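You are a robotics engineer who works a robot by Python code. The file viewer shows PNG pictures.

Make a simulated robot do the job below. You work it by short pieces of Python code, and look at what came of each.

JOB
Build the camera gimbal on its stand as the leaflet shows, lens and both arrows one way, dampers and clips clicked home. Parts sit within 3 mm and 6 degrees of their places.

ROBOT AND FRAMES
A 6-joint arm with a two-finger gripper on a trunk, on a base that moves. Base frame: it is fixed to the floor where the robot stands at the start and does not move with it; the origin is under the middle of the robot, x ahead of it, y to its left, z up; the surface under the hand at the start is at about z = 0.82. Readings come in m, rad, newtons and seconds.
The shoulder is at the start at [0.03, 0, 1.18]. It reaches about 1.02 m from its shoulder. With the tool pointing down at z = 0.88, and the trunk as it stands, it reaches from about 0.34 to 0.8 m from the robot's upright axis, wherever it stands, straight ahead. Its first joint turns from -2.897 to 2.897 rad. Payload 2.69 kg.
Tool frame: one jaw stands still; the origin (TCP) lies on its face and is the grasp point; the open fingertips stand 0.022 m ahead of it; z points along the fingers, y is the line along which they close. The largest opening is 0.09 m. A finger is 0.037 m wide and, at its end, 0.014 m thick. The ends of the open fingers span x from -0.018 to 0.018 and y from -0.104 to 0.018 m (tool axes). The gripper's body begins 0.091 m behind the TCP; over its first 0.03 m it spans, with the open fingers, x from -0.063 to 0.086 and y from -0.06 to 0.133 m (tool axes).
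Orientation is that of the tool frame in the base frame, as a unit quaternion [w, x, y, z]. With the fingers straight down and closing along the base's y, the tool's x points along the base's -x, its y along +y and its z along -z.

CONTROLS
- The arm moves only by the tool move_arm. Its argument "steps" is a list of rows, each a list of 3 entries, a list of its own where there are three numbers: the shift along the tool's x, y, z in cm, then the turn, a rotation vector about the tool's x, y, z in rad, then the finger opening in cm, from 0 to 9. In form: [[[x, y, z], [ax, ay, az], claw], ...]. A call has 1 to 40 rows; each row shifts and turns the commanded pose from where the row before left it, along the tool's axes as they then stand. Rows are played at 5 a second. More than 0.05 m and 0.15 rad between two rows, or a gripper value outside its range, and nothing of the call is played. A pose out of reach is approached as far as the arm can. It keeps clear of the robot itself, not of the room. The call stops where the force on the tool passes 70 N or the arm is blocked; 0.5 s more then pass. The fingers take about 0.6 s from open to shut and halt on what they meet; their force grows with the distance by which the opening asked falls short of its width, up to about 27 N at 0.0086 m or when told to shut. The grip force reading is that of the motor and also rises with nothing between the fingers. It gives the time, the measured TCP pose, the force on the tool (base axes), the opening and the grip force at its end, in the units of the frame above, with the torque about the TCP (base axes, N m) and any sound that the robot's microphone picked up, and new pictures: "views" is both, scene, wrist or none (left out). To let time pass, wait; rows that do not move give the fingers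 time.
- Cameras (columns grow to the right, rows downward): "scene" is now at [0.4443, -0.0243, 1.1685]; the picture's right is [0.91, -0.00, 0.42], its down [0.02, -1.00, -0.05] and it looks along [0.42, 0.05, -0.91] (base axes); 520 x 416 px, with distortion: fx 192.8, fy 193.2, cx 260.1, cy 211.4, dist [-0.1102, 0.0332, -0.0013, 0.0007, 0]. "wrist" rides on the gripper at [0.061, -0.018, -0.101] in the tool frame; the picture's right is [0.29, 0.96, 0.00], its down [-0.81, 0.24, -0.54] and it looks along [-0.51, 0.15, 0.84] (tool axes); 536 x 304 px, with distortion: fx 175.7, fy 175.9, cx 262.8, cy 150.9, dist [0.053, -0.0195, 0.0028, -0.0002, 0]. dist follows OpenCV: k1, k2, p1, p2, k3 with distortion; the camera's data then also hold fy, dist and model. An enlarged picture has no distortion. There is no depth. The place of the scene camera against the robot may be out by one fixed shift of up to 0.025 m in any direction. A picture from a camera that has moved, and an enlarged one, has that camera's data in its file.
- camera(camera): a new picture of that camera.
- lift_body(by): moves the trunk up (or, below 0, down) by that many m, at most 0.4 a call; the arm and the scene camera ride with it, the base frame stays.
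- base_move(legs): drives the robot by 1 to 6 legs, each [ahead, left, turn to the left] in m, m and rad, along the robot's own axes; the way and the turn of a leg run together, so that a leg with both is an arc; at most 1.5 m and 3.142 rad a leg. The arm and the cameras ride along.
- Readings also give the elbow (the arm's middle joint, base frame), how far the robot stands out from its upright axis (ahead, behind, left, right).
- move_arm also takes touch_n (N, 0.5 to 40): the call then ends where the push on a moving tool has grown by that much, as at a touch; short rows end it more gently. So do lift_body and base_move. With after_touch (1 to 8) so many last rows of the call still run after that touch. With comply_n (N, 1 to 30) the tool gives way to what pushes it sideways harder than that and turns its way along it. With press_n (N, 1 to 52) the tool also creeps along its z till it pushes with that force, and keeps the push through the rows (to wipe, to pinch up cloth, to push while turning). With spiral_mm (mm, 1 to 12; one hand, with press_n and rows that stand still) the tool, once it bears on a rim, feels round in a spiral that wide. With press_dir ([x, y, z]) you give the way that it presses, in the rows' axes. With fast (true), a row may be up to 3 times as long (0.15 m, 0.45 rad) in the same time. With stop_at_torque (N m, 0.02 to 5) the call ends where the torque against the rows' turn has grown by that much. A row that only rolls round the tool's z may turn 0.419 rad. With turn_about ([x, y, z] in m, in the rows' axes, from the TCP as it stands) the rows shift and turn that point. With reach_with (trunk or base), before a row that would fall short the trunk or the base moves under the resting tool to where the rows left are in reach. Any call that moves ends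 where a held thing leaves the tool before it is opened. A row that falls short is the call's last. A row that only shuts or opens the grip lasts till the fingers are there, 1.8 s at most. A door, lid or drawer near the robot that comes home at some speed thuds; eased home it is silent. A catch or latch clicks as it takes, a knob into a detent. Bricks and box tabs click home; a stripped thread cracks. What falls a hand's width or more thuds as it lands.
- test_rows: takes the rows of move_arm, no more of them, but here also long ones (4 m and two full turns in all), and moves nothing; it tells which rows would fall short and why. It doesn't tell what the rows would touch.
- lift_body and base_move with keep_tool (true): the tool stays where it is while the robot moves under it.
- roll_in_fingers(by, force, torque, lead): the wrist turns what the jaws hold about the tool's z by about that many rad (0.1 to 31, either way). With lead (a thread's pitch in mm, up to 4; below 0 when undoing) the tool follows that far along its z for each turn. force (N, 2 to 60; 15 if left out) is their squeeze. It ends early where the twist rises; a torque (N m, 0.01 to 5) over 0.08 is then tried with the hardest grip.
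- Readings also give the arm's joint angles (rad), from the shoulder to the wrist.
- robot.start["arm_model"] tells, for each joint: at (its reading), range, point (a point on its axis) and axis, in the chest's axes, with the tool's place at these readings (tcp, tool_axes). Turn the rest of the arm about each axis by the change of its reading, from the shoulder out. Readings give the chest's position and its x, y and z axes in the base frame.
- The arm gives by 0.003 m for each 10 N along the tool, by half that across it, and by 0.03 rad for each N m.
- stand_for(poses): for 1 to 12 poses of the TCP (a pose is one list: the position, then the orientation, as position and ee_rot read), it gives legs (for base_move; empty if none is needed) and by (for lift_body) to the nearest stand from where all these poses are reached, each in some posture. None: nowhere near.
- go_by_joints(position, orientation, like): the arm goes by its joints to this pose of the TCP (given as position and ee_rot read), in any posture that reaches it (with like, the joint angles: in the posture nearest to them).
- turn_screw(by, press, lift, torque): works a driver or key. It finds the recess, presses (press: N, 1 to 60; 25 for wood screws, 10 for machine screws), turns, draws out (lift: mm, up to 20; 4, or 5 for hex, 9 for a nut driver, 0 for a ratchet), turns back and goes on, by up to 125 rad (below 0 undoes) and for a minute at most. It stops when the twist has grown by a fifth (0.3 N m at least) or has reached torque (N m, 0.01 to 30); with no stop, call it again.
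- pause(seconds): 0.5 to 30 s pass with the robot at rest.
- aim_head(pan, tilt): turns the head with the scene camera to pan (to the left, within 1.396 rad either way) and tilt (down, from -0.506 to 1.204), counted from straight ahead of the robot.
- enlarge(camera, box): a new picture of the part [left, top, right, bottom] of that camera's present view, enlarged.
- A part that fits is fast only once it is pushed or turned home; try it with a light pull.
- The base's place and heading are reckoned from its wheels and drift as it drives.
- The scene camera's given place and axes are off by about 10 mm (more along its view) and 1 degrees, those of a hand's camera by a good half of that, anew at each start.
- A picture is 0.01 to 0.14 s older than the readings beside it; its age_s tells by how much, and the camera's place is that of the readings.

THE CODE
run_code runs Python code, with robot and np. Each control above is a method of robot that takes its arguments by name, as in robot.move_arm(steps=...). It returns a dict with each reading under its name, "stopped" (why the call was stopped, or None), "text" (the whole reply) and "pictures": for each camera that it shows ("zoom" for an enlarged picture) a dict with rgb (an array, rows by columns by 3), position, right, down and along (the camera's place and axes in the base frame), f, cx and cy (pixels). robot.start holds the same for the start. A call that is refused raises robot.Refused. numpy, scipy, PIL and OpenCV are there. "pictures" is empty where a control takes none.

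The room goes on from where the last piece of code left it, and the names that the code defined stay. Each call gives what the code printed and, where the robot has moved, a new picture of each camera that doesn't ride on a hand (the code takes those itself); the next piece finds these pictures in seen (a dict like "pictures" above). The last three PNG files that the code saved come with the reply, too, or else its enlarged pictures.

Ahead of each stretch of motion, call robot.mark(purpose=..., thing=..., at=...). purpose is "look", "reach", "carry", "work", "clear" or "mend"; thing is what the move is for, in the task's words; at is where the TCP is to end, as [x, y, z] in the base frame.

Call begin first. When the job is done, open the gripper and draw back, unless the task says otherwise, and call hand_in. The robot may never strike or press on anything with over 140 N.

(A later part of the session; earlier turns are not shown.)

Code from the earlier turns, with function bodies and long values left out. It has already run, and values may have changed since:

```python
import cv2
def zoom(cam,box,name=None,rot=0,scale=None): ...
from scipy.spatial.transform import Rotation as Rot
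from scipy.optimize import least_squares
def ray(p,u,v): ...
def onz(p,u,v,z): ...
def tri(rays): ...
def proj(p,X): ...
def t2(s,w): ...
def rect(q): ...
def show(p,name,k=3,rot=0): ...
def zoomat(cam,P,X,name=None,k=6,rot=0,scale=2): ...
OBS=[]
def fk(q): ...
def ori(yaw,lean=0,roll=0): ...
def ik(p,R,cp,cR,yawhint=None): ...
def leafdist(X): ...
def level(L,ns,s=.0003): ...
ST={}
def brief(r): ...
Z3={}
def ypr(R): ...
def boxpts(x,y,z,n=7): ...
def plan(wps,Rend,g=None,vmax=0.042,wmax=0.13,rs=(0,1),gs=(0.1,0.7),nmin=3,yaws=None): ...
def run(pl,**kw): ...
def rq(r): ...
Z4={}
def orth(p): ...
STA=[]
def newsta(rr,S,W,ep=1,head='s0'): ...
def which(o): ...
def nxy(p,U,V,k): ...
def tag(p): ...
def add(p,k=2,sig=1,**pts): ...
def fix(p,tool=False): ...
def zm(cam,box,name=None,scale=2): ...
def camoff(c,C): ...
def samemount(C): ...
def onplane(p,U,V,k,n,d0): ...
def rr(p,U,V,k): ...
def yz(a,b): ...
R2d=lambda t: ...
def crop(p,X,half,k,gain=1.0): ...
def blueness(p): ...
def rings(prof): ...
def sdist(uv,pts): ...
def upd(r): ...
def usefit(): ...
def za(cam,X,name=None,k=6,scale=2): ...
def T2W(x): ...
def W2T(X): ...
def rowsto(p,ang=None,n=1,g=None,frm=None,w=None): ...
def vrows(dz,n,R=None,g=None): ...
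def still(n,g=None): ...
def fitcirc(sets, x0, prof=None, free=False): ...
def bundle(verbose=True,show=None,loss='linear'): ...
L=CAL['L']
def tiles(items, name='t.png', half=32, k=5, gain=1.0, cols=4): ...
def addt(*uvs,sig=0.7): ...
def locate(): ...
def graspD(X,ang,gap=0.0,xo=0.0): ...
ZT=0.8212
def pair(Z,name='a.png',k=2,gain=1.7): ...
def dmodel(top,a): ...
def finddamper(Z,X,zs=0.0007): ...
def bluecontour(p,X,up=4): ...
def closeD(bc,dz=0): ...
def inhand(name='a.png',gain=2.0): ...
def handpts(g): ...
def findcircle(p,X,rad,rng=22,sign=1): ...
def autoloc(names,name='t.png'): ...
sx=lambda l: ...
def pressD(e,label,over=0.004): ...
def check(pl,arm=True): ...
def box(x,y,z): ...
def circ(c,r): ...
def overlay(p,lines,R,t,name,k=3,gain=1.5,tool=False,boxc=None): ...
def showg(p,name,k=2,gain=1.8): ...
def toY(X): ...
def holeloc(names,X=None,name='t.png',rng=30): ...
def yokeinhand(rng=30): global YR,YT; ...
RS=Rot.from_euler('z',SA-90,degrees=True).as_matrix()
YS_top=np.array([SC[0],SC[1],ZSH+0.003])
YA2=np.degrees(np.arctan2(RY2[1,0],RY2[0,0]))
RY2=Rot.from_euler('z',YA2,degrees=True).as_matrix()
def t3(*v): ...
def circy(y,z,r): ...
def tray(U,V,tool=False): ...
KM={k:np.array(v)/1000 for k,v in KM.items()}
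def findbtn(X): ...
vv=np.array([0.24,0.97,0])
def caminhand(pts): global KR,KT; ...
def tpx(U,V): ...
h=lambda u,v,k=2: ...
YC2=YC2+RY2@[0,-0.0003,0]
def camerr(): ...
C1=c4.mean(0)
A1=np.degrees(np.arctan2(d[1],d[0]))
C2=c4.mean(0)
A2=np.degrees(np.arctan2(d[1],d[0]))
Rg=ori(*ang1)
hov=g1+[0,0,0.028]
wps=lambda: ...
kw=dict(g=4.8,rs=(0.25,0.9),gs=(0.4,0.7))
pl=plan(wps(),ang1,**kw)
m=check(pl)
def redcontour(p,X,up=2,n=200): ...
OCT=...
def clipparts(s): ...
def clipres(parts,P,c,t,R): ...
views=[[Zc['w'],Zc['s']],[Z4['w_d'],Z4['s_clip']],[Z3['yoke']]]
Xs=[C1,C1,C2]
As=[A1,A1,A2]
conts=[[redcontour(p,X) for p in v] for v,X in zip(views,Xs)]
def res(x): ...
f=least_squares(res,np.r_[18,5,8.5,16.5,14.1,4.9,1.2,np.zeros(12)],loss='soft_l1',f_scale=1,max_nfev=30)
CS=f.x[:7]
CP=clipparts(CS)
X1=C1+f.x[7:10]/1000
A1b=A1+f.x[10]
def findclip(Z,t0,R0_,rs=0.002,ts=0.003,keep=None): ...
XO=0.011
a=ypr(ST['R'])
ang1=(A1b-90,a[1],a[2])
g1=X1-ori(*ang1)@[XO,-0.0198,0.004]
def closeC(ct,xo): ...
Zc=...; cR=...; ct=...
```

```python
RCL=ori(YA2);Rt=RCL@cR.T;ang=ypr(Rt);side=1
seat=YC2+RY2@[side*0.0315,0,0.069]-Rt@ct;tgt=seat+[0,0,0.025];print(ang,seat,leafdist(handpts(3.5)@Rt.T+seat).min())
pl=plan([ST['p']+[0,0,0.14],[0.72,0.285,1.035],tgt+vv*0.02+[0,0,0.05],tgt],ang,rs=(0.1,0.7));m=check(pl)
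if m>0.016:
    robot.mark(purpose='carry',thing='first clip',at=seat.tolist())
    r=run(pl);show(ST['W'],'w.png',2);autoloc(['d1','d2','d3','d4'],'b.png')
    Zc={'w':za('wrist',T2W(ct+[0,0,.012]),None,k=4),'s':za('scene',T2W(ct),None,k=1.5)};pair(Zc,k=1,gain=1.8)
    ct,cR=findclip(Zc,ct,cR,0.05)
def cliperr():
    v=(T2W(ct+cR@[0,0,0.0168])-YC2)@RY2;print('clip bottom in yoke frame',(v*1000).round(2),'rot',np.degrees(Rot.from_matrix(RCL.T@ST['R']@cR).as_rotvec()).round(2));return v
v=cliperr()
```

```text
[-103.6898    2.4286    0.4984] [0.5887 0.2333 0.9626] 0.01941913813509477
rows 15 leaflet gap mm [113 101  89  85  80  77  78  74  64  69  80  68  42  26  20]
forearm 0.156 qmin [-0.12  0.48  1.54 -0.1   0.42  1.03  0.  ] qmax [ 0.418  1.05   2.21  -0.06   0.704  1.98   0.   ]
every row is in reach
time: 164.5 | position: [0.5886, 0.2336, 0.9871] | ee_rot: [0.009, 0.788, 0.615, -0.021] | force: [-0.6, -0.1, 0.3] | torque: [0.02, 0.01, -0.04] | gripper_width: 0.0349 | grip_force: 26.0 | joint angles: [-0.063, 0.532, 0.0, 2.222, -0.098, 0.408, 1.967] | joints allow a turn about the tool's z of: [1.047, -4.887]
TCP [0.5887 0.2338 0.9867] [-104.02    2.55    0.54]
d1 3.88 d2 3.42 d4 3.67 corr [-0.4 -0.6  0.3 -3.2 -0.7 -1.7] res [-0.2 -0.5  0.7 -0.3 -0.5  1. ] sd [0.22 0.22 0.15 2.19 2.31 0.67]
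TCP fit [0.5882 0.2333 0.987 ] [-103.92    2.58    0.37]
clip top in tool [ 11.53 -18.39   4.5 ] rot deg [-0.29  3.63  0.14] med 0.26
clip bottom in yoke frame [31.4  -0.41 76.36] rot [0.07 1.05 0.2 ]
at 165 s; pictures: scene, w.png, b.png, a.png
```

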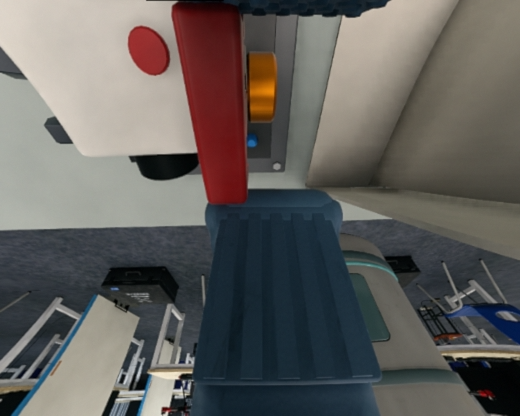

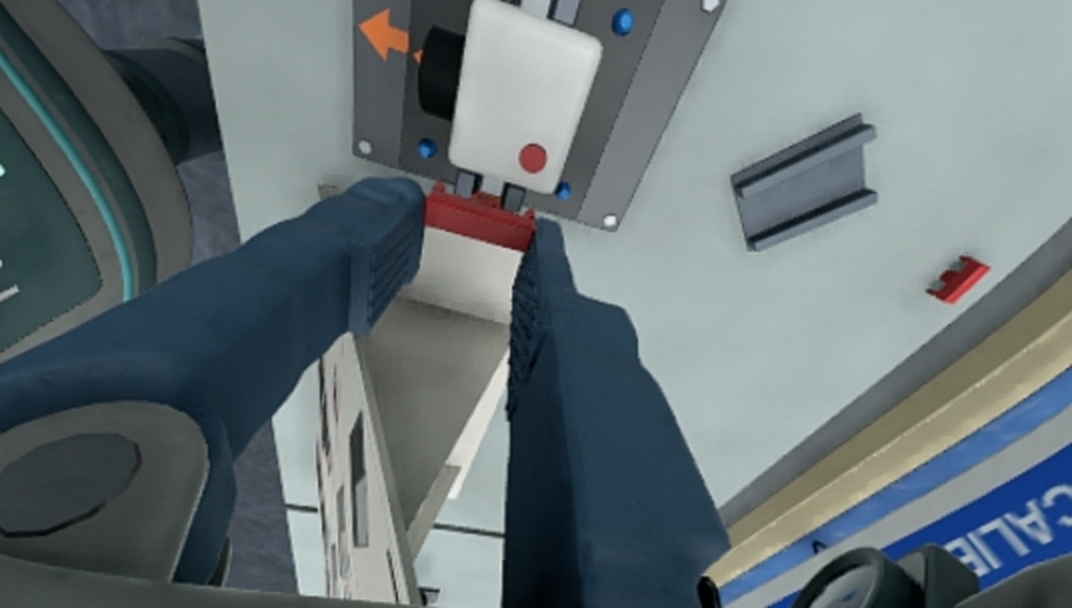

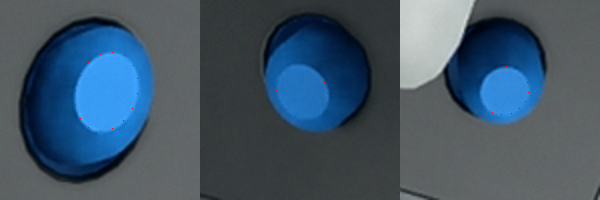

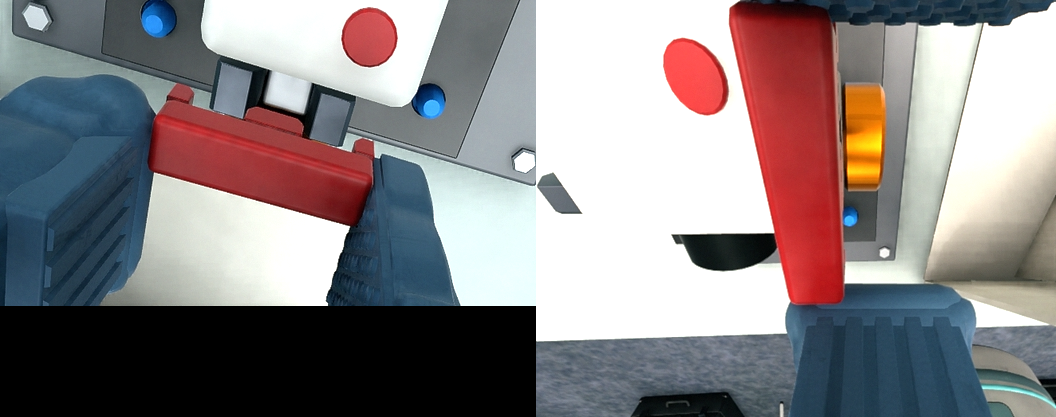

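```python
P=fix(Zc['w']);q=np.array([(onplane(P,*uv,1,[0,0,1],YC2[2]+.0595)-YC2)@RY2*1000 for uv in[(222,63),(253,71),(243,118),(215,109),(321,93),(352,101),(338,145),(310,137)]]);print(q.round(1).tolist(),q.mean(0))
p,c,sc=findbtn(YC2+RY2@([0,0,.0465]+KM['btn']));print('camera centre',((onplane(fix(p),*c,1,[0,0,1],YC2[2]+.0465+.021)-YC2)@RY2-KM['btn'])*1000)
UP=q.mean(0)/1000
if abs(UP[0]-0.0315)<0.001 and abs(UP[1])<0.001:
    r=run(rowsto(ST['p']+RY2@[UP[0]+0.0002-v[0],UP[1]-v[1],-0.005],None,2)+vrows(0.0615-v[2]+0.005,3),touch_n=3)
    autoloc(['d1','d2','d4'],'b.png');v=cliperr()
    Zc={'w':za('wrist',T2W(ct+[0,0,.012]),None,k=4),'s':za('scene',T2W(ct),None,k=1.5)};pair(Zc,k=1,gain=1.4)
```

```text
[[26.3, -13.1, 59.5], [26.1, -7.0, 59.5], [35.8, -7.0, 59.5], [35.6, -12.8, 59.5], [26.4, 6.7, 59.5], [26.1, 13.0, 59.5], [35.7, 12.8, 59.5], [35.7, 6.9, 59.5]] [30.9673 -0.053  59.5   ]
camera centre [-0.9369 -0.1156 46.5   ]
time: 166.0 | position: [0.5891, 0.2343, 0.9717] | ee_rot: [0.009, 0.788, 0.615, -0.021] | force: [-0.4, -0.2, 0.3] | torque: [-0.02, 0.0, -0.03] | gripper_width: 0.0349 | grip_force: 26.5 | joint angles: [-0.061, 0.569, 0.0, 2.218, -0.106, 0.375, 1.974] | joints allow a turn about the tool's z of: [1.047, -4.887]
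TCP [0.5894 0.2335 0.972 ] [-103.98    2.5     0.55]
d1 3.72 d2 3.29 d4 3.71 corr [-0.5 -1.   0.6 -4.7 -0.9 -0.7] res [-0.3 -0.6  0.8 -0.4 -0.6  1.3] sd [0.18 0.19 0.14 2.14 2.3  0.63]
TCP fit [0.5889 0.2325 0.9726] [-103.94    2.55    0.29]
clip bottom in yoke frame [31.92  0.44 61.87] rot [-0.01  1.08  0.22]
at 166 s; pictures: scene, b.png, a.png
```

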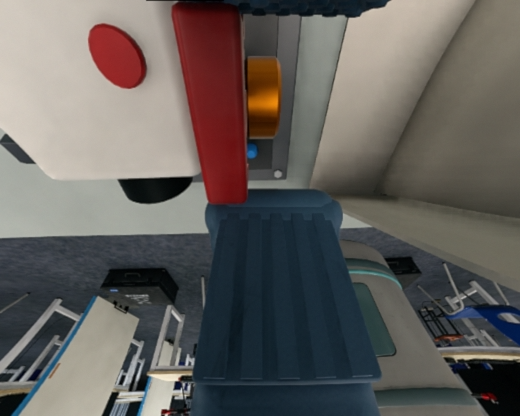

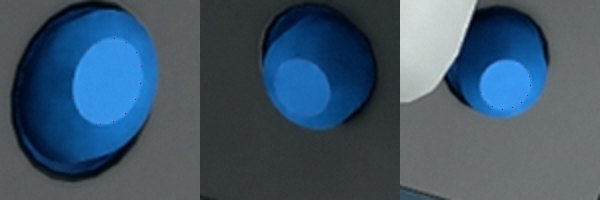

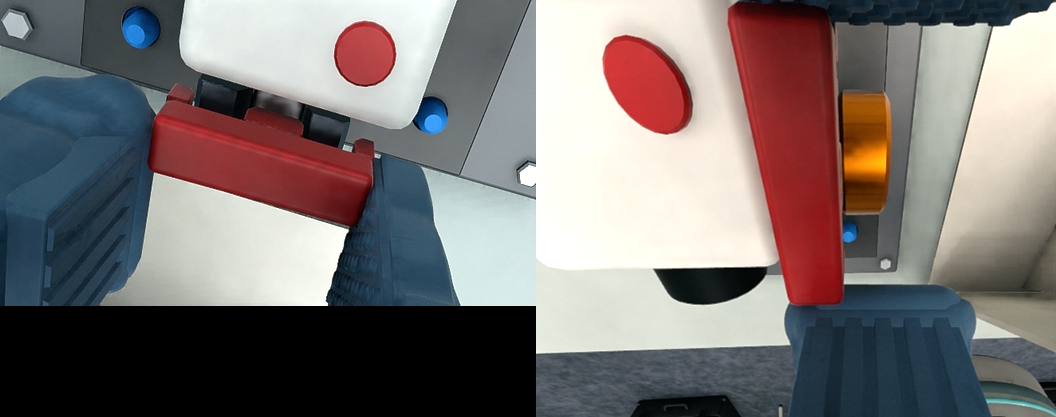

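```python
def pressC(v,up,label,over=0.004):
    dz=v[2]-0.0525
    robot.mark(purpose='work',thing=label,at=(ST['p']-[0,0,dz]).tolist())
    return run(rowsto(ST['p']+RY2@[up[0]-v[0],up[1]-v[1],-0.0015],None,1)+vrows(-(dz-0.0015)-over,10),touch_n=25)
r=pressC(v,UP+[0.0002,0,0],'first clip')
autoloc(['d1','d2','d4'],'b.png')
Zc={'w':za('wrist',T2W(ct+[0,0,.012]),None,k=4),'s':za('scene',T2W(ct),None,k=1.5)};pair(Zc,k=1,gain=1.4);v=cliperr()
```

```text
time: 168.4 | position: [0.5879, 0.2346, 0.9628] | ee_rot: [0.009, 0.787, 0.616, -0.019] | force: [-1.0, 1.4, 10.6] | torque: [0.19, 0.06, 0.0] | gripper_width: 0.0349 | grip_force: 26.2 | joint angles: [-0.061, 0.593, 0.0, 2.217, -0.101, 0.353, 1.969] | joints allow a turn about the tool's z of: [1.047, -4.887] | heard: snap
TCP [0.5884 0.2349 0.9627] [-103.9     2.3     0.53]
d1 3.75 d2 3.12 d4 3.52 corr [-0.  -1.3  0.2 -4.6 -1.4 -0.8] res [-0.3 -0.5  0.7 -0.4 -0.3  1.1] sd [0.16 0.17 0.12 2.11 2.28 0.62]
TCP fit [0.5884 0.2336 0.9629] [-103.85    2.38    0.27]
clip bottom in yoke frame [30.94 -0.35 52.19] rot [-0.02  1.25  0.12]
at 168 s; pictures: scene, b.png, a.png
```

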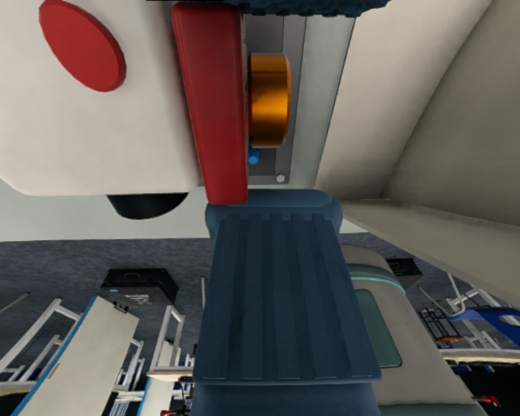

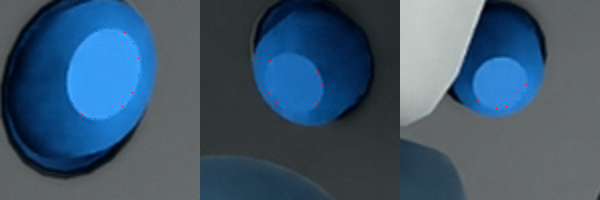

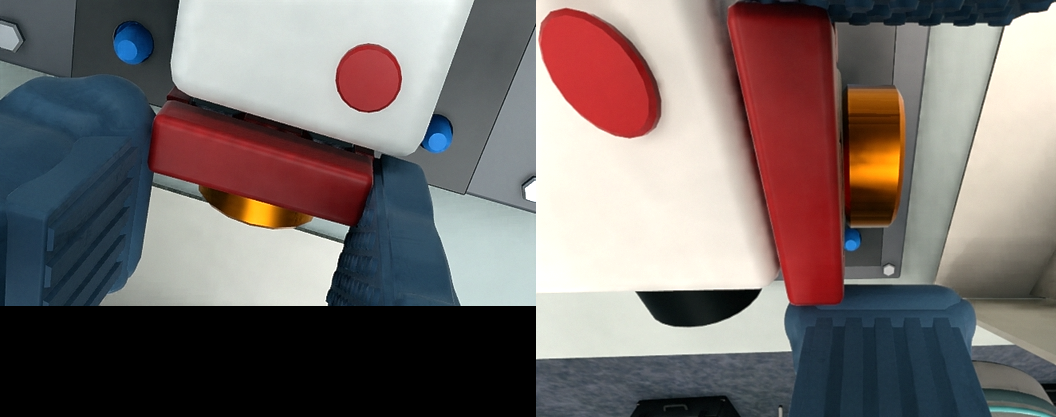

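```python
r=run(vrows(0.0043,3)+still(4));autoloc(['d1','d2','d4'],'b.png');v=cliperr()
X2=C2+[0.0035,-0.0006,0.001];A2b=A2-1.0
ang2=(A2b-90,1.5,0);g2=X2-ori(*ang2)@[-0.0115,-0.022,0.004];hov=g2+[0,0,0.028];print(g2)
print(ik(g2,ori(*ang2),np.array(ST['r']['chest position']),np.array(ST['r']['chest axes']).T)[:2])
wps=lambda:[ST['p']+[0,0,0.045],ST['p']+vv*0.03+[0.03,0,0.06],[0.80,0.24,1.01],hov+[0,0,0.08],hov]
kw=dict(rs=(0.3,0.93))
pl=plan(wps(),ang2,**kw);m=check(pl);print(np.array([np.r_[p,ypr(R)[0]] for p,R,_ in pl[1]]).round(3)[:5])
```

```text
time: 169.9 | position: [0.588, 0.2347, 0.963] | ee_rot: [0.009, 0.788, 0.616, -0.018] | force: [-0.1, 1.0, -0.6] | mean force: [-0.03, 0.5, -0.3] | torque: [0.12, -0.09, 0.01] | gripper_width: 0.0349 | grip_force: 26.3 | joint angles: [-0.063, 0.59, 0.0, 2.22, -0.106, 0.349, 1.974] | joints allow a turn about the tool's z of: [1.047, -4.887]
TCP [0.589  0.2344 0.9632] [-103.93    2.28    0.38]
d1 3.68 d2 3.28 d4 3.53 corr [-0.5 -0.7 -0.1 -4.3 -1.2 -1.2] res [-0.3 -0.5  0.7 -0.4 -0.3  1.1] sd [0.16 0.17 0.12 2.11 2.28 0.61]
TCP fit [0.5885 0.2336 0.9631] [-103.86    2.35    0.14]
clip bottom in yoke frame [30.89 -0.18 52.39] rot [-0.16  1.28  0.12]
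[0.9378 0.18   0.8423]
(array([ 0.0463,  1.5009,  0.    ,  0.5456, -0.0029,  1.068 ,  0.1277]), np.float64(9.934807448478293e-12))
rows 19 leaflet gap mm [ 20  27  51  62  75  97 120 145 163 173 175 177 184 197 213 232 253 263 266]
forearm 0.145 qmin [-0.1   0.51  0.58 -0.1   0.38  0.13  0.  ] qmax [ 0.047  1.447  2.213 -0.003  1.085  1.975  0.   ]
every row is in reach
[[   0.589    0.234    0.977 -103.86 ]
 [   0.595    0.239    1.003 -103.86 ]
 [   0.627    0.255    1.019 -103.86 ]
 [   0.669    0.256    1.019 -103.86 ]
 [   0.708    0.252    1.017  -99.9  ]]
at 170 s; pictures: scene, b.png
```

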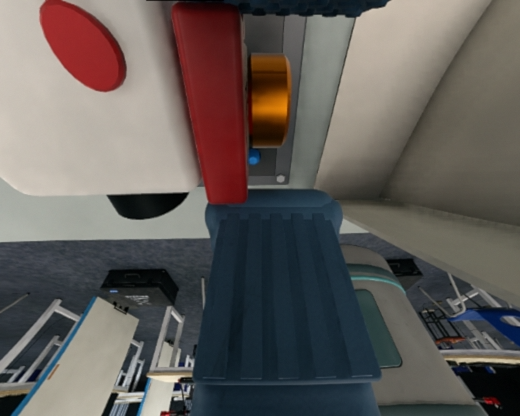

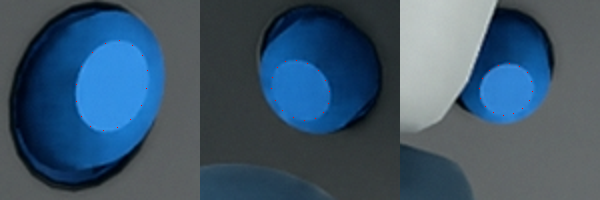

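```python
def btnpx():
    p,c,sc=findbtn(YC2+RY2@([-0.0009,0,.0465]+KM['btn']));return np.r_[(c-[p['cx'],p['cy']])/p['f']*1054,sc]
b0=btnpx()
r=run(vrows(0.0008,1)+still(4));autoloc(['d1','d2','d4'],'b.png');v=cliperr();print('camera against hand, px',btnpx()-b0)
if 'pop' not in r['text']:
    robot.mark(purpose='clear',thing='first clip',at=ST['p'].tolist())
    r=run(vrows(-0.0011,1)+[[[0,0.02,0],[0,0,0],4.1],[[-0.03,0.15,0],[0,0,0],4.8]])
    robot.mark(purpose='reach',thing='second clip',at=g2.tolist())
    r=run(plan(wps(),ang2,**kw))
    Zc={'w':za('wrist',X2-[0,0,.005],None,k=5)};showg(Zc['w'],'a.png',1.5,1.6)
    ct,cR=findclip(Zc,W2T(X2),ST['R'].T@ori(A2b-90),np.array([.003,.003,.05]))
    print(T2W(ct),ypr(ST['R']@cR))
```

```text
time: 171.0 | position: [0.59, 0.2351, 0.964] | ee_rot: [0.011, 0.788, 0.615, -0.02] | force: [0.0, 0.2, -1.2] | mean force: [0.52, 0.5, -1.61] | torque: [0.01, -0.08, -0.02] | gripper_width: 0.0349 | grip_force: 26.2 | joint angles: [-0.065, 0.588, 0.0, 2.22, -0.117, 0.354, 1.988] | joints allow a turn about the tool's z of: [1.047, -4.887]
TCP [0.5891 0.2345 0.9637] [-104.02    2.57    0.44]
d1 3.7 d2 3.38 d4 3.63 corr [-0.5 -0.6  0.1 -3.3 -1.4 -1.7] res [-0.3 -0.4  0.5 -0.4 -0.1  0.9] sd [0.16 0.17 0.12 2.1  2.29 0.62]
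TCP fit [0.5885 0.2339 0.9638] [-103.92    2.65    0.26]
clip bottom in yoke frame [30.72 -0.21 53.08] rot [-0.04  0.98  0.19]
camera against hand, px [ 0.207  -0.1468 -0.203 ]
time: 172.6 | position: [0.5909, 0.234, 0.962] | ee_rot: [0.01, 0.787, 0.616, -0.018] | force: [-0.4, -0.3, 0.5] | torque: [-0.01, 0.0, 0.01] | gripper_width: 0.0478 | grip_force: 0.0 | joint angles: [-0.061, 0.593, 0.0, 2.213, -0.103, 0.353, 1.969] | joints allow a turn about the tool's z of: [1.047, -4.887]
TCP [0.5908 0.234  0.9627] [-103.94    2.29    0.42]
time: 177.5 | position: [0.9373, 0.1801, 0.8727] | ee_rot: [0.015, 0.087, 0.996, -0.001] | force: [0.7, -0.5, 0.3] | torque: [0.01, -0.03, 0.02] | gripper_width: 0.0478 | grip_force: 0.1 | joint angles: [0.047, 1.4, 0.0, 0.672, -0.003, 1.037, 0.127] | joints allow a turn about the tool's z of: [2.793, -3.142]
TCP [0.9371 0.1798 0.8725] [-9.95  1.71 -0.01]
clip top in tool [ -8.93 -21.88  32.76] rot deg [-0.01  2.25  0.12] med 0.19
[0.9431 0.1565 0.8401] [-10.0663  -0.5383  -0.0172]
at 177 s; pictures: scene, b.png, a.png
```

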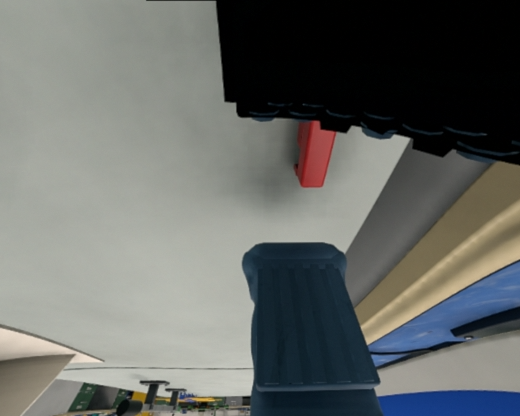

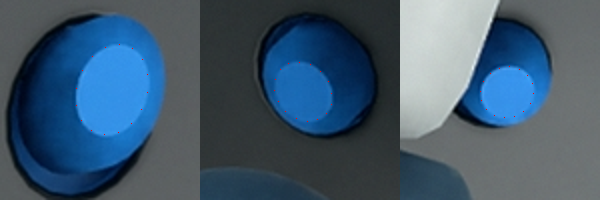

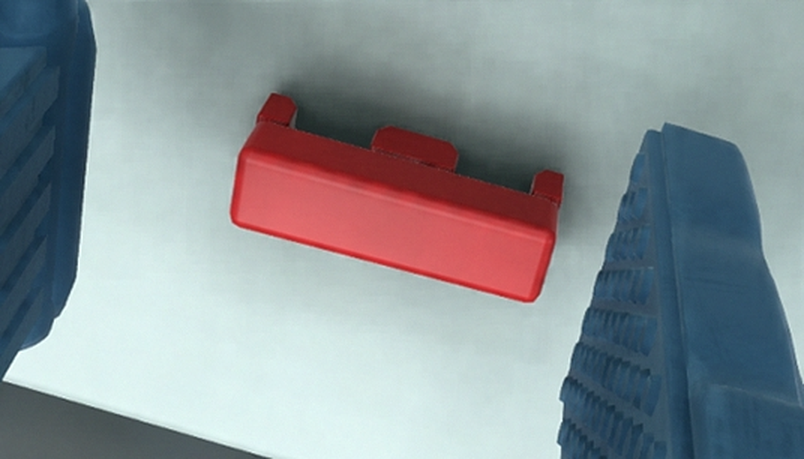

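```python
X2=T2W(ct);A2b=ypr(ST['R']@cR)[0]+90;XO=-0.0118
ang2=(A2b-90,0.8,0);g2=X2-ori(*ang2)@[XO,-0.0198,0.004]
rows=rowsto(g2,ang2,w=[3,3,3,2,1,0.5]);t=robot.test_rows(steps=rows)['text'];print(t)
if t.startswith('every'):
    r=run(rows,touch_n=3)
    Zc={'w':za('wrist',X2-[0,0,.005],None,k=4.5)}
    ct,cR=findclip(Zc,W2T(X2),ST['R'].T@ori(A2b-90),np.array([.002,.002,.05]))
    if abs(ct[0]-XO)<0.0025 and -0.023<ct[1]<-0.0175 and ct[2]<0.006:
        r=closeC(ct,XO)
        Zc={'w':za('wrist',X2-[0,0,.005],None,k=4.5)}
        ct,cR=findclip(Zc,np.array([XO,-0.0184,0.004]),cR,0.01)
    showg(Zc['w'],'a.png',1.5,1.8)
```

```text
every row is in reach
time: 179.2 | position: [0.9368, 0.1789, 0.8418] | ee_rot: [0.006, 0.086, 0.996, 0.0] | force: [-0.2, 0.2, -0.1] | torque: [0.03, 0.0, 0.01] | gripper_width: 0.0478 | grip_force: 0.0 | joint angles: [0.049, 1.478, 0.0, 0.585, -0.002, 1.059, 0.124] | joints allow a turn about the tool's z of: [2.793, -3.142]
TCP [0.936  0.1785 0.842 ] [-9.93  0.77 -0.03]
clip top in tool [-11.29 -20.5    3.18] rot deg [0.01 1.86 0.19] med 0.3
time: 181.2 | position: [0.9353, 0.1755, 0.8427] | ee_rot: [0.004, 0.086, 0.996, 0.0] | force: [0.6, 0.7, 1.0] | mean force: [0.01, -0.23, 0.07] | torque: [-0.01, 0.02, -0.01] | gripper_width: 0.0348 | grip_force: 26.6 | joint angles: [0.052, 1.484, 0.0, 0.572, -0.002, 1.073, 0.12] | joints allow a turn about the tool's z of: [2.793, -3.142]
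TCP [0.935  0.1759 0.8427] [-9.91  0.45  0.  ]
clip top in tool [-11.85 -18.3    3.98] rot deg [-0.    2.05  0.06] med 0.36
at 181 s; pictures: scene, a.png
```

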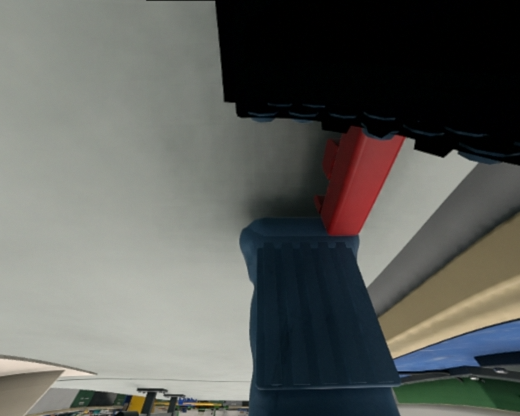

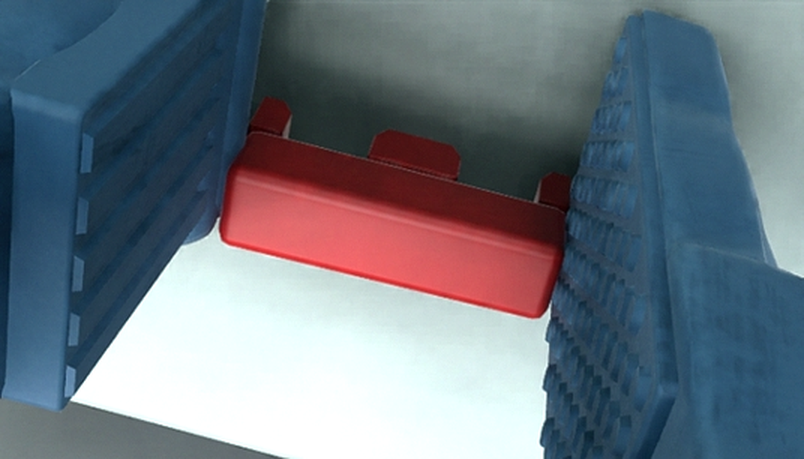

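```python
cR=Rot.from_rotvec(np.radians([0,0.7,0.06])).as_matrix()
Rt=RCL@cR.T;ang=ypr(Rt)
seat=YC2+RY2@[-0.0318,0,0.069]-Rt@ct;tgt=seat+[0,0,0.025]
pl=plan([ST['p']+[-0.005,0,0.15],[0.75,0.30,1.03],tgt+[0,0,0.045],tgt],ang,rs=(0.1,0.75));m=check(pl)
if m>0.02:
    robot.mark(purpose='carry',thing='second clip',at=seat.tolist())
    r=run(pl);autoloc(['d1','d3'],'b.png')
    Zc={'w':za('wrist',T2W(ct+[0.006,0,.012]),None,k=4),'s':za('scene',T2W(ct),None,k=1.5)};showg(Zc['w'],'a.png',2,1.8)
    ct,cR=findclip(Zc,ct,cR,np.array([.01,.001,.01]));v=cliperr()
```

```text
rows 19 leaflet gap mm [270 261 243 228 214 203 196 193 194 191 178 158 139 126 119 113 107 105 104]
forearm 0.13 qmin [-0.23  0.53  0.54 -0.03  0.45  0.12  0.  ] qmax [ 0.053  1.485  2.125 -0.001  1.111  2.064  0.   ]
every row is in reach
time: 186.2 | position: [0.609, 0.3202, 0.9872] | ee_rot: [0.004, 0.787, 0.617, -0.003] | force: [0.3, 0.6, -1.1] | torque: [0.01, 0.0, 0.01] | gripper_width: 0.0348 | grip_force: 26.4 | joint angles: [-0.236, 0.569, 0.0, 2.138, -0.019, 0.435, 2.063] | joints allow a turn about the tool's z of: [0.873, -5.061]
TCP [0.6092 0.3196 0.9865] [-103.78    0.52   -0.12]
d1 3.22 d3 3.87 corr [-0.3 -1.1 -0.3  0.7 -0.8 -2.5] res [-0.  -0.2  0.   0.2] sd [0.23 0.24 0.26 2.33 2.42 1.34]
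TCP fit [0.6089 0.3185 0.9862] [-103.64    0.57   -0.07]
clip top in tool [-11.56 -18.32   3.99] rot deg [0.25 0.71 0.1 ] med 0.42
clip bottom in yoke frame [-33.08  -0.65  76.5 ] rot [ 0.17  0.14 -0.14]
at 186 s; pictures: scene, b.png, a.png
```

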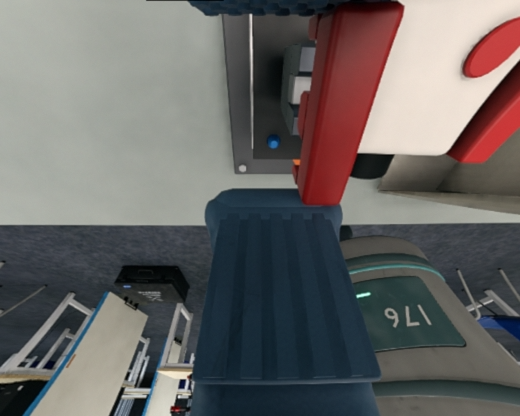

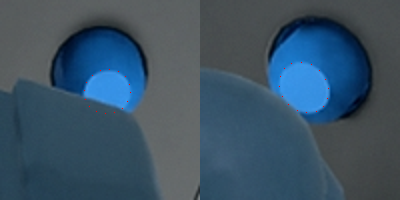

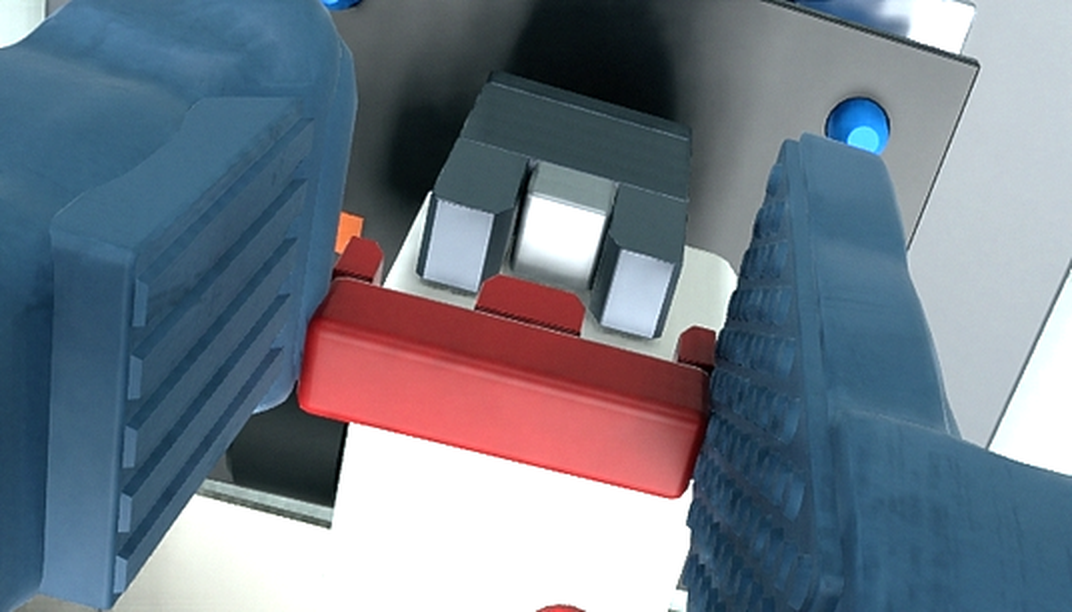

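```python
P=fix(Zc['w']);q=np.array([(onplane(P,*uv,2,[0,0,1],YC2[2]+.0595)-YC2)@RY2*1000 for uv in[(439,199),(494,214),(476,291),(423,277),(620,248),(675,264),(653,337),(601,323)]]);print(q.round(1).tolist(),q.mean(0))
p,c,sc=findbtn(YC2+RY2@([0,0,.0465]+KM['btn']));print('camera centre',((onplane(fix(p),*c,1,[0,0,1],YC2[2]+.0465+.021)-YC2)@RY2-KM['btn'])*1000,sc)
UP=q.mean(0)/1000
if abs(UP[0]+0.0315)<0.0012 and abs(UP[1])<0.0012:
    r=run(rowsto(ST['p']+RY2@[UP[0]-0.0006-v[0],(UP[1]-v[1])*0.7,-0.005],None,2)+vrows(0.0615-v[2]+0.005,3),touch_n=3)
    autoloc(['d1','d3'],'b.png');v=cliperr()
    Zc={'w':za('wrist',T2W(ct+[0.006,0,.012]),None,k=4)};showg(Zc['w'],'a.png',2,1.8)
```

```text
[[-36.4, -12.8, 59.5], [-36.4, -6.9, 59.5], [-26.9, -7.1, 59.5], [-26.9, -12.9, 59.5], [-36.4, 6.9, 59.5], [-36.3, 13.0, 59.5], [-27.0, 13.0, 59.5], [-27.0, 7.0, 59.5]] [-31.6461   0.0209  59.5   ]
camera centre [-0.6143 -0.0056 46.5   ] 4.476812017097354
time: 187.7 | position: [0.6101, 0.317, 0.9711] | ee_rot: [0.004, 0.787, 0.617, -0.003] | force: [-0.5, 0.2, -0.9] | torque: [-0.01, 0.03, 0.03] | gripper_width: 0.0348 | grip_force: 26.5 | joint angles: [-0.23, 0.604, 0.0, 2.138, -0.023, 0.4, 2.059] | joints allow a turn about the tool's z of: [0.873, -5.061]
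TCP [0.6096 0.3172 0.9707] [-103.81    0.52   -0.15]
d1 2.91 d3 2.76 corr [-2.1 -2.   6.4  2.4 -1.7 -1.8] res [ 0.6  0.1 -0.6  0.1] sd [0.21 0.22 0.24 2.34 2.44 1.3 ]
TCP fit [0.6076 0.3153 0.9771] [-103.71    0.62   -0.01]
clip bottom in yoke frame [-29.58  -1.22  67.41] rot [ 0.24  0.09 -0.07]
at 188 s; pictures: scene, b.png, a.png
```

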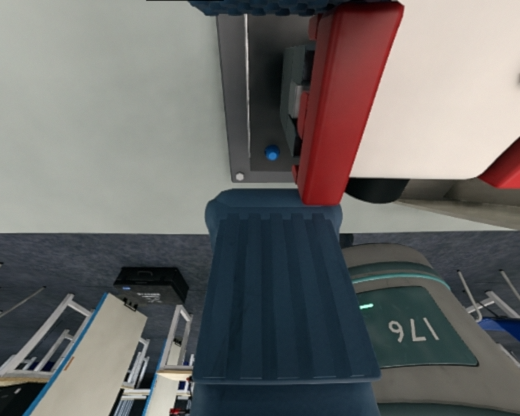

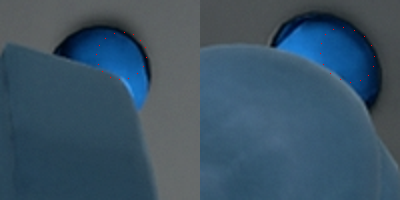

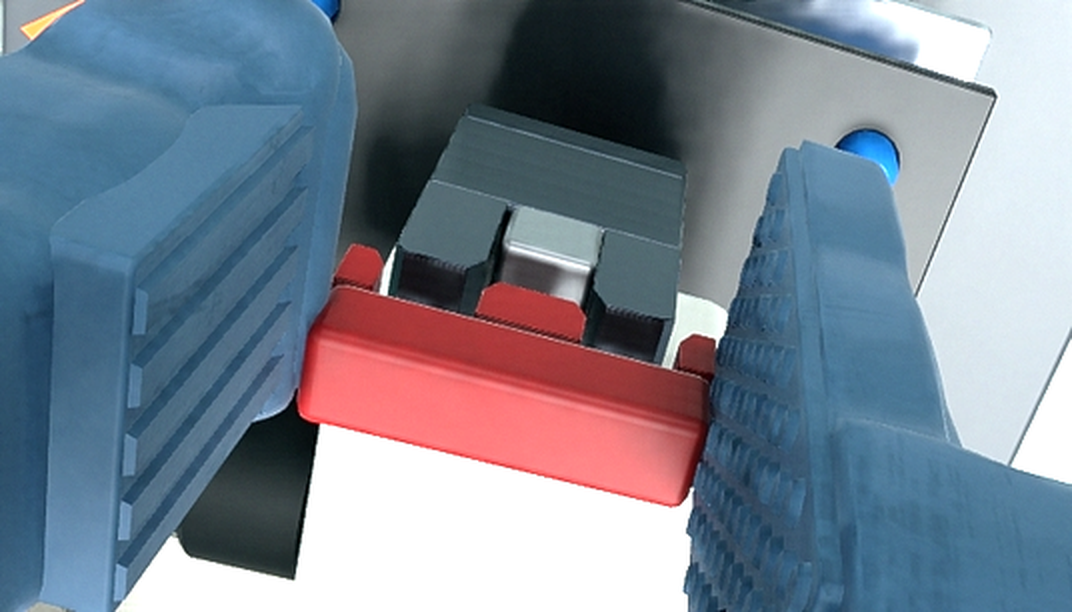

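```python
OBS[:]=[o for o in OBS if o['st']!=len(STA)-1]
for i,y in enumerate((-12.9,-6.9,6.9,13.0)): L['u%d'%i]=YC2+RY2@[-0.0364,y/1000,0.0595]
L['btn2']=YC2+RY2@([-0.0006,0,.0465]+KM['btn'])
add(Zc['w'],2,1,u0=(406,251),u1=(467,268),u2=(606,306),u3=(664,323));locate()
p,c,sc=findbtn(L['btn2']);print(sc)
if sc>3.3: add(p,1,0.8,btn2=tuple(c));locate()
v=cliperr()
if abs(v[0]-UP[0])<0.0015 and abs(v[1])<0.0012:
    r=pressC(v,UP-[0.0003,0,0],'second clip');v=cliperr()
    Zc={'w':za('wrist',T2W(ct+[0.0,0,.012]),None,k=3)};showg(Zc['w'],'a.png',2,1.5)
```

```text
corr [-0.3 -0.2  0.5  1.3 -0.1 -2.6] res [-0.3  0.6  0.   0.3 -0.3 -0.2  0.6 -0.7] sd [0.1  0.24 0.48 2.44 2.49 2.26]
TCP fit [0.6093 0.3171 0.9711] [-103.66    0.52   -0.07]
4.505876392454649
corr [-0.3 -0.4  0.   1.5  0.9 -2.6] res [-0.5  0.6 -0.1  0.4 -0.2 -0.1  0.8 -0.6 -0.  -0.2] sd [0.08 0.13 0.26 2.42 2.32 1.33]
TCP fit [0.6093 0.3168 0.9707] [-103.66    0.47   -0.06]
clip bottom in yoke frame [-31.56   0.09  61.02] rot [ 0.19  0.24 -0.12]
time: 190.0 | position: [0.609, 0.3173, 0.9627] | ee_rot: [0.003, 0.786, 0.618, -0.005] | force: [0.0, -2.0, 10.6] | torque: [-0.08, 0.18, 0.07] | gripper_width: 0.0348 | grip_force: 26.8 | joint angles: [-0.234, 0.628, 0.0, 2.131, -0.026, 0.387, 2.065] | joints allow a turn about the tool's z of: [0.873, -5.061] | heard: snap
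TCP [0.6095 0.3179 0.9622] [-103.72    0.68    0.08]
clip bottom in yoke frame [-32.56  -0.05  52.55] rot [ 0.33  0.03 -0.06]
at 190 s; pictures: scene, a.png
```

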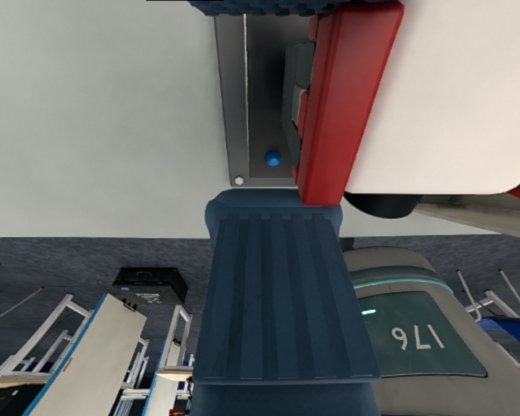

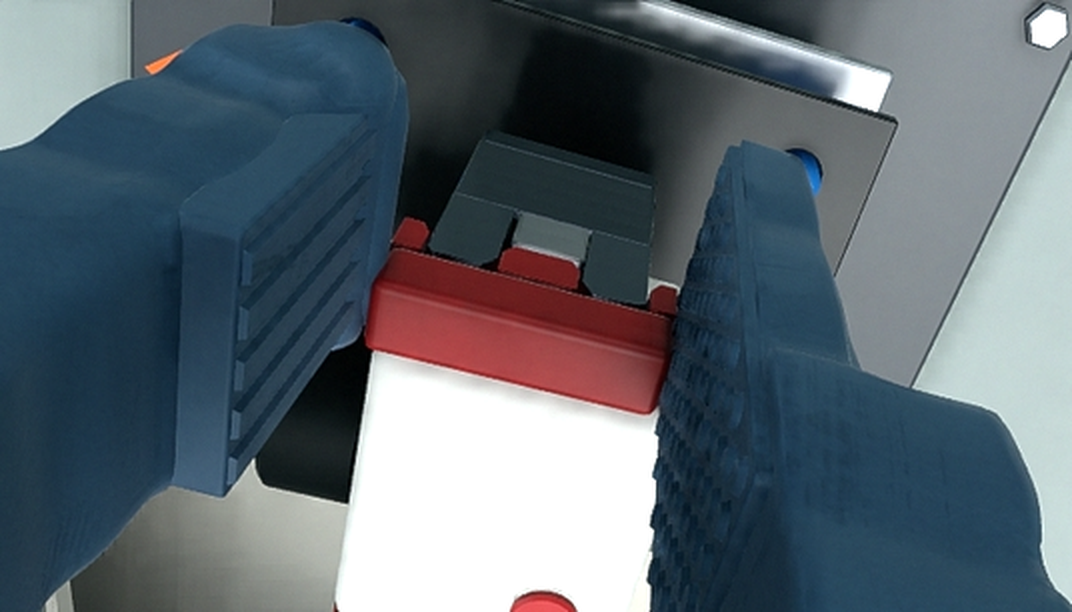

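```python
b0=btnpx()
r=run(vrows(0.0051,3)+still(4));v=cliperr();db=btnpx()-b0;print('camera against hand, px',db)
if 'pop' not in r['text']:
    end=ST['p']+vv*0.10+[0,0,0.09]
    robot.mark(purpose='clear',thing='second clip',at=end.tolist())
    r=run(vrows(-0.0009,1)+[[[0,0.02,0],[0,0,0],4.1],[[0.04,0.15,0],[0,0,0],4.8]])
    pl=plan([ST['p']+vv*0.005+[0,0,0.06],end],None,g=7.0,gs=(0.35,0.9),vmax=0.03);m=check(pl)
    if m>0.02: r=run(pl)
    Zf=za('wrist',YC2+[0,0,0.02],None,k=2.2);showg(Zf,'a.png',3,1.3)
    Zs=za('scene',YC2+[0,0,0.03],None,k=2.0);showg(Zs,'b.png',2,1.2)
```

```text
time: 191.5 | position: [0.6089, 0.3177, 0.963] | ee_rot: [0.003, 0.786, 0.618, -0.004] | force: [0.2, -1.6, -2.2] | mean force: [-0.61, -1.26, -1.62] | torque: [-0.04, 0.0, 0.06] | gripper_width: 0.0348 | grip_force: 26.2 | joint angles: [-0.234, 0.625, 0.0, 2.136, -0.026, 0.38, 2.065] | joints allow a turn about the tool's z of: [0.873, -5.061]
TCP [0.609  0.3181 0.9624] [-103.66    0.58   -0.07]
clip bottom in yoke frame [-32.66  -0.52  52.75] rot [ 0.18  0.12 -0.12]
camera against hand, px [ 0.4152 -0.1428 -0.0003]
time: 192.9 | position: [0.6099, 0.3181, 0.9634] | ee_rot: [0.003, 0.789, 0.615, -0.004] | force: [-0.3, 0.3, -0.5] | torque: [-0.01, 0.01, -0.02] | gripper_width: 0.0477 | grip_force: 0.1 | joint angles: [-0.232, 0.627, 0.0, 2.129, -0.026, 0.389, 2.073] | joints allow a turn about the tool's z of: [0.873, -5.061]
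TCP [0.6109 0.3178 0.9628] [-104.12    0.65    0.02]
rows 7 leaflet gap mm [106 113 130 154 181 200 209]
forearm 0.198 qmin [-0.41  0.52  1.94 -0.02  0.42  2.07  0.  ] qmax [-0.233  0.614  2.116 -0.013  0.677  2.235  0.   ]
every row is in reach
time: 194.9 | position: [0.6331, 0.4163, 1.0515] | ee_rot: [0.006, 0.789, 0.614, -0.004] | force: [0.4, 0.2, 0.0] | torque: [-0.01, 0.03, 0.05] | gripper_width: 0.0697 | grip_force: 0.1 | joint angles: [-0.417, 0.518, 0.0, 1.957, -0.023, 0.668, 2.251] | joints allow a turn about the tool's z of: [0.698, -5.236]
TCP [0.6325 0.4161 1.0515] [-104.2     0.81   -0.31]
at 195 s; pictures: scene, a.png, b.png
```

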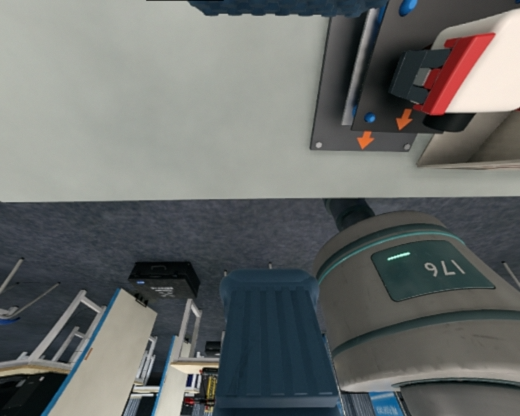

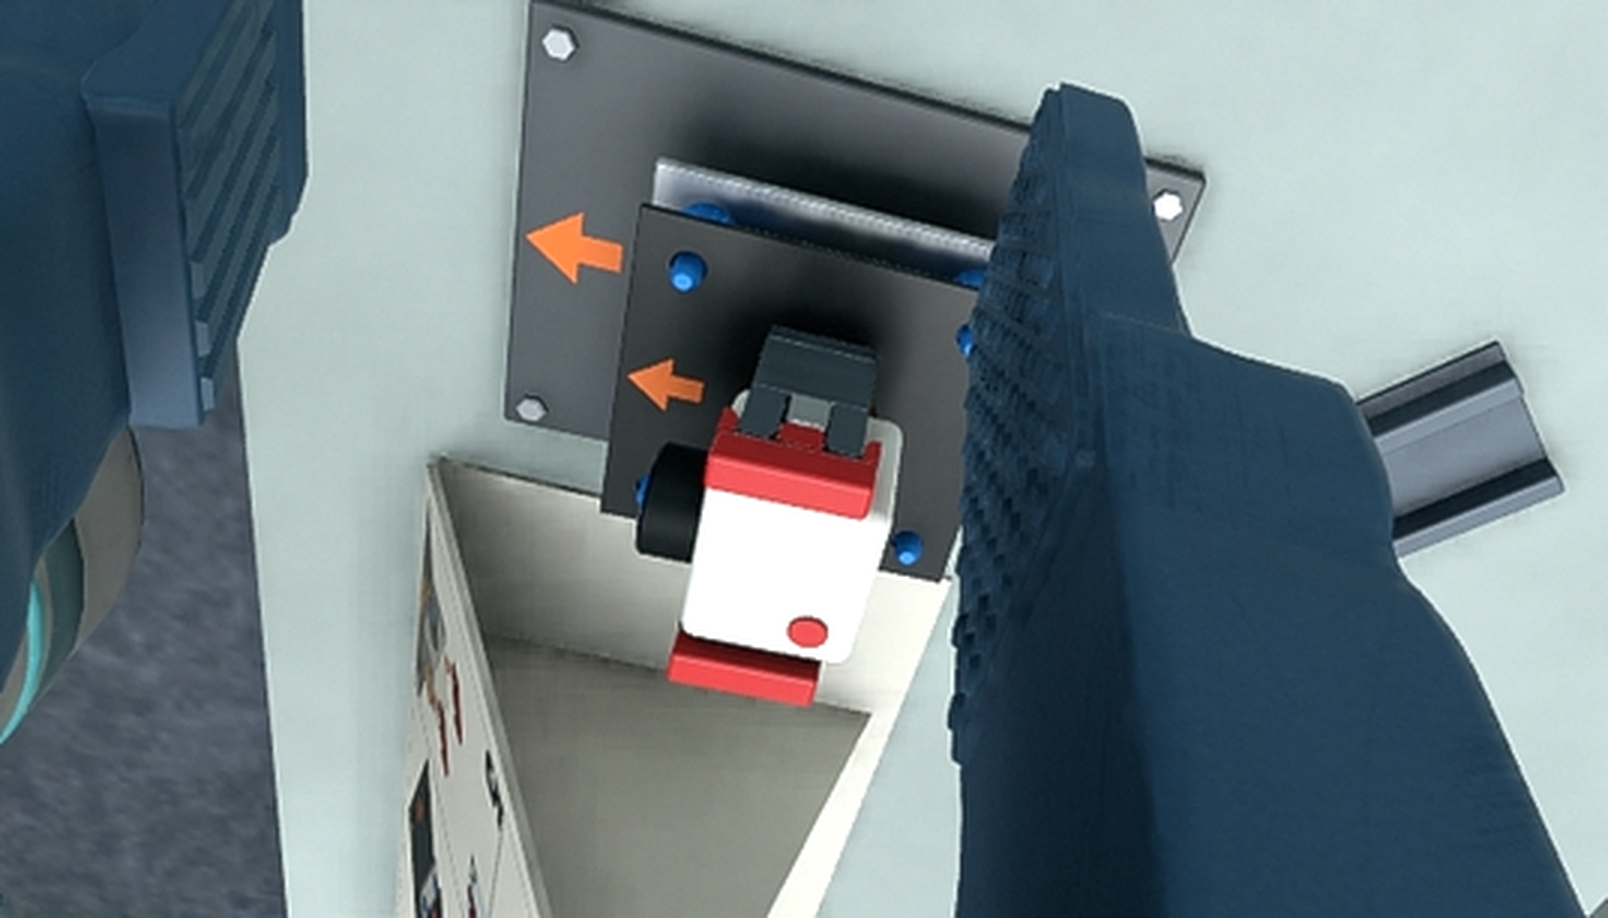

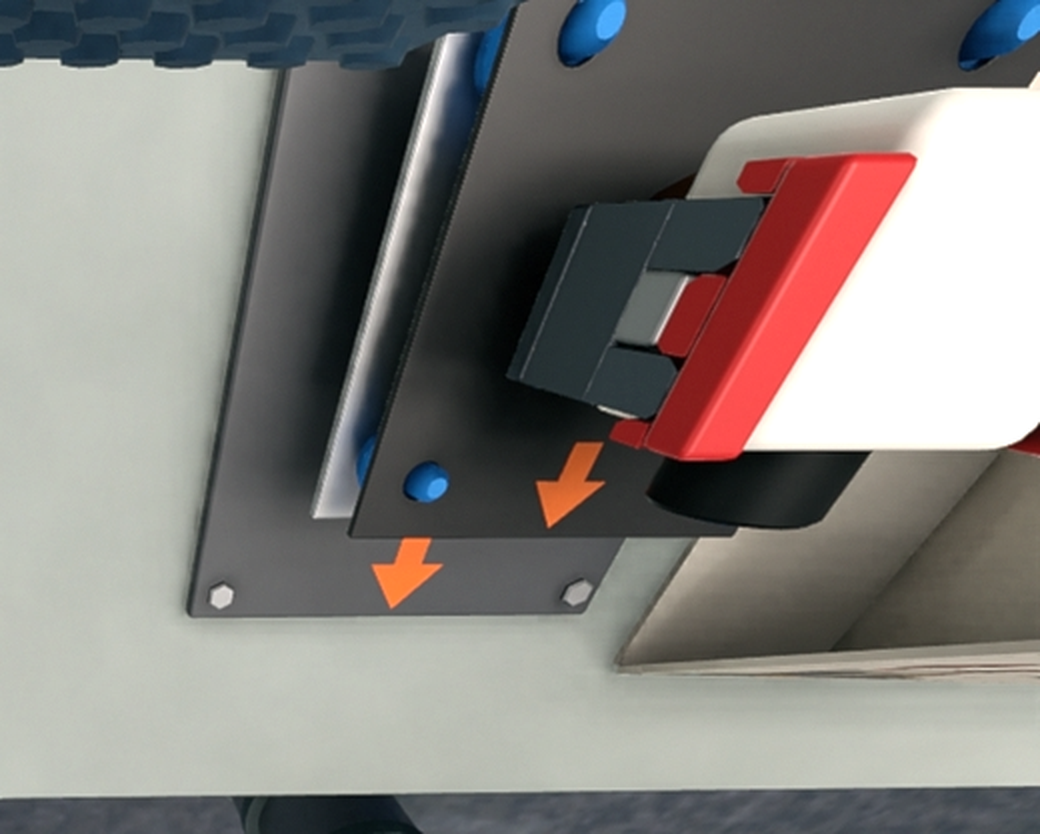

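```python
add(Zf,3,1,boltFL=(559,45),boltFR=(531,410),boltBL=(1168,206),arrow=(525,236));locate()
M=box((-51.5,51.5),(-51.5,51.5),(0,-3))+box((-25,25),(-18.3,23.8),(26.6,66.6))+circ([13,12.3,67.6],5)
for a in(-1,1):
    M+=box((26.6*a,36.4*a),(-17.8,17.8),(59.5,69.2))
    for b in(-1,1): M+=circ([37.9*a,37.9*b,6.6],2.2)
overlay(Zf,M,RS,YS_top,'a.png',4,1.3,boxc=(720,220,1400,1000))
P=fix(Zf)
for nm,uv,z,nom in [('plate corner',(639,208),0,(-51.5,-51.5)),('plate corner',(601,513),0,(51.5,-51.5)),('plate corner',(940,580),0,(51.5,51.5)),('button',(807,633),67.8,(13,12.3))]:
    print(nm,(((onplane(P,*uv,3,[0,0,1],YS_top[2]+z/1000)-YS_top)@RS*1000)[:2]-nom).round(1))
print('leaflet corner',proj(P,L['BL'])*3)
```

```text
corr [-0.4 -0.7 -0.   0.2 -1.4  0.3] res [-0.1 -0.2 -0.1 -0.  -0.3  0.1  0.4  0.2] sd [0.55 0.54 0.64 2.01 2.   1.73]
TCP fit [0.6321 0.4154 1.0515] [-104.22    0.89   -0.3 ]
plate corner [-0.4 -0.5]
plate corner [-0.4 -0.4]
plate corner [-1.6 -0.6]
button [-1.7 -0.5]
leaflet corner [[427.8657 450.1313]]
at 195 s; pictures: a.png
```

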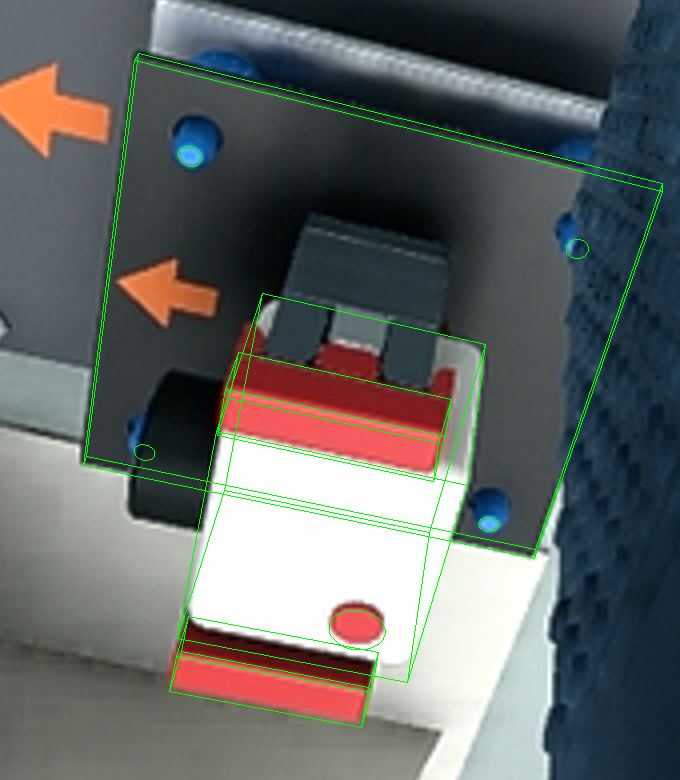

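Request:
hand_in()

```text
Handed in.
```

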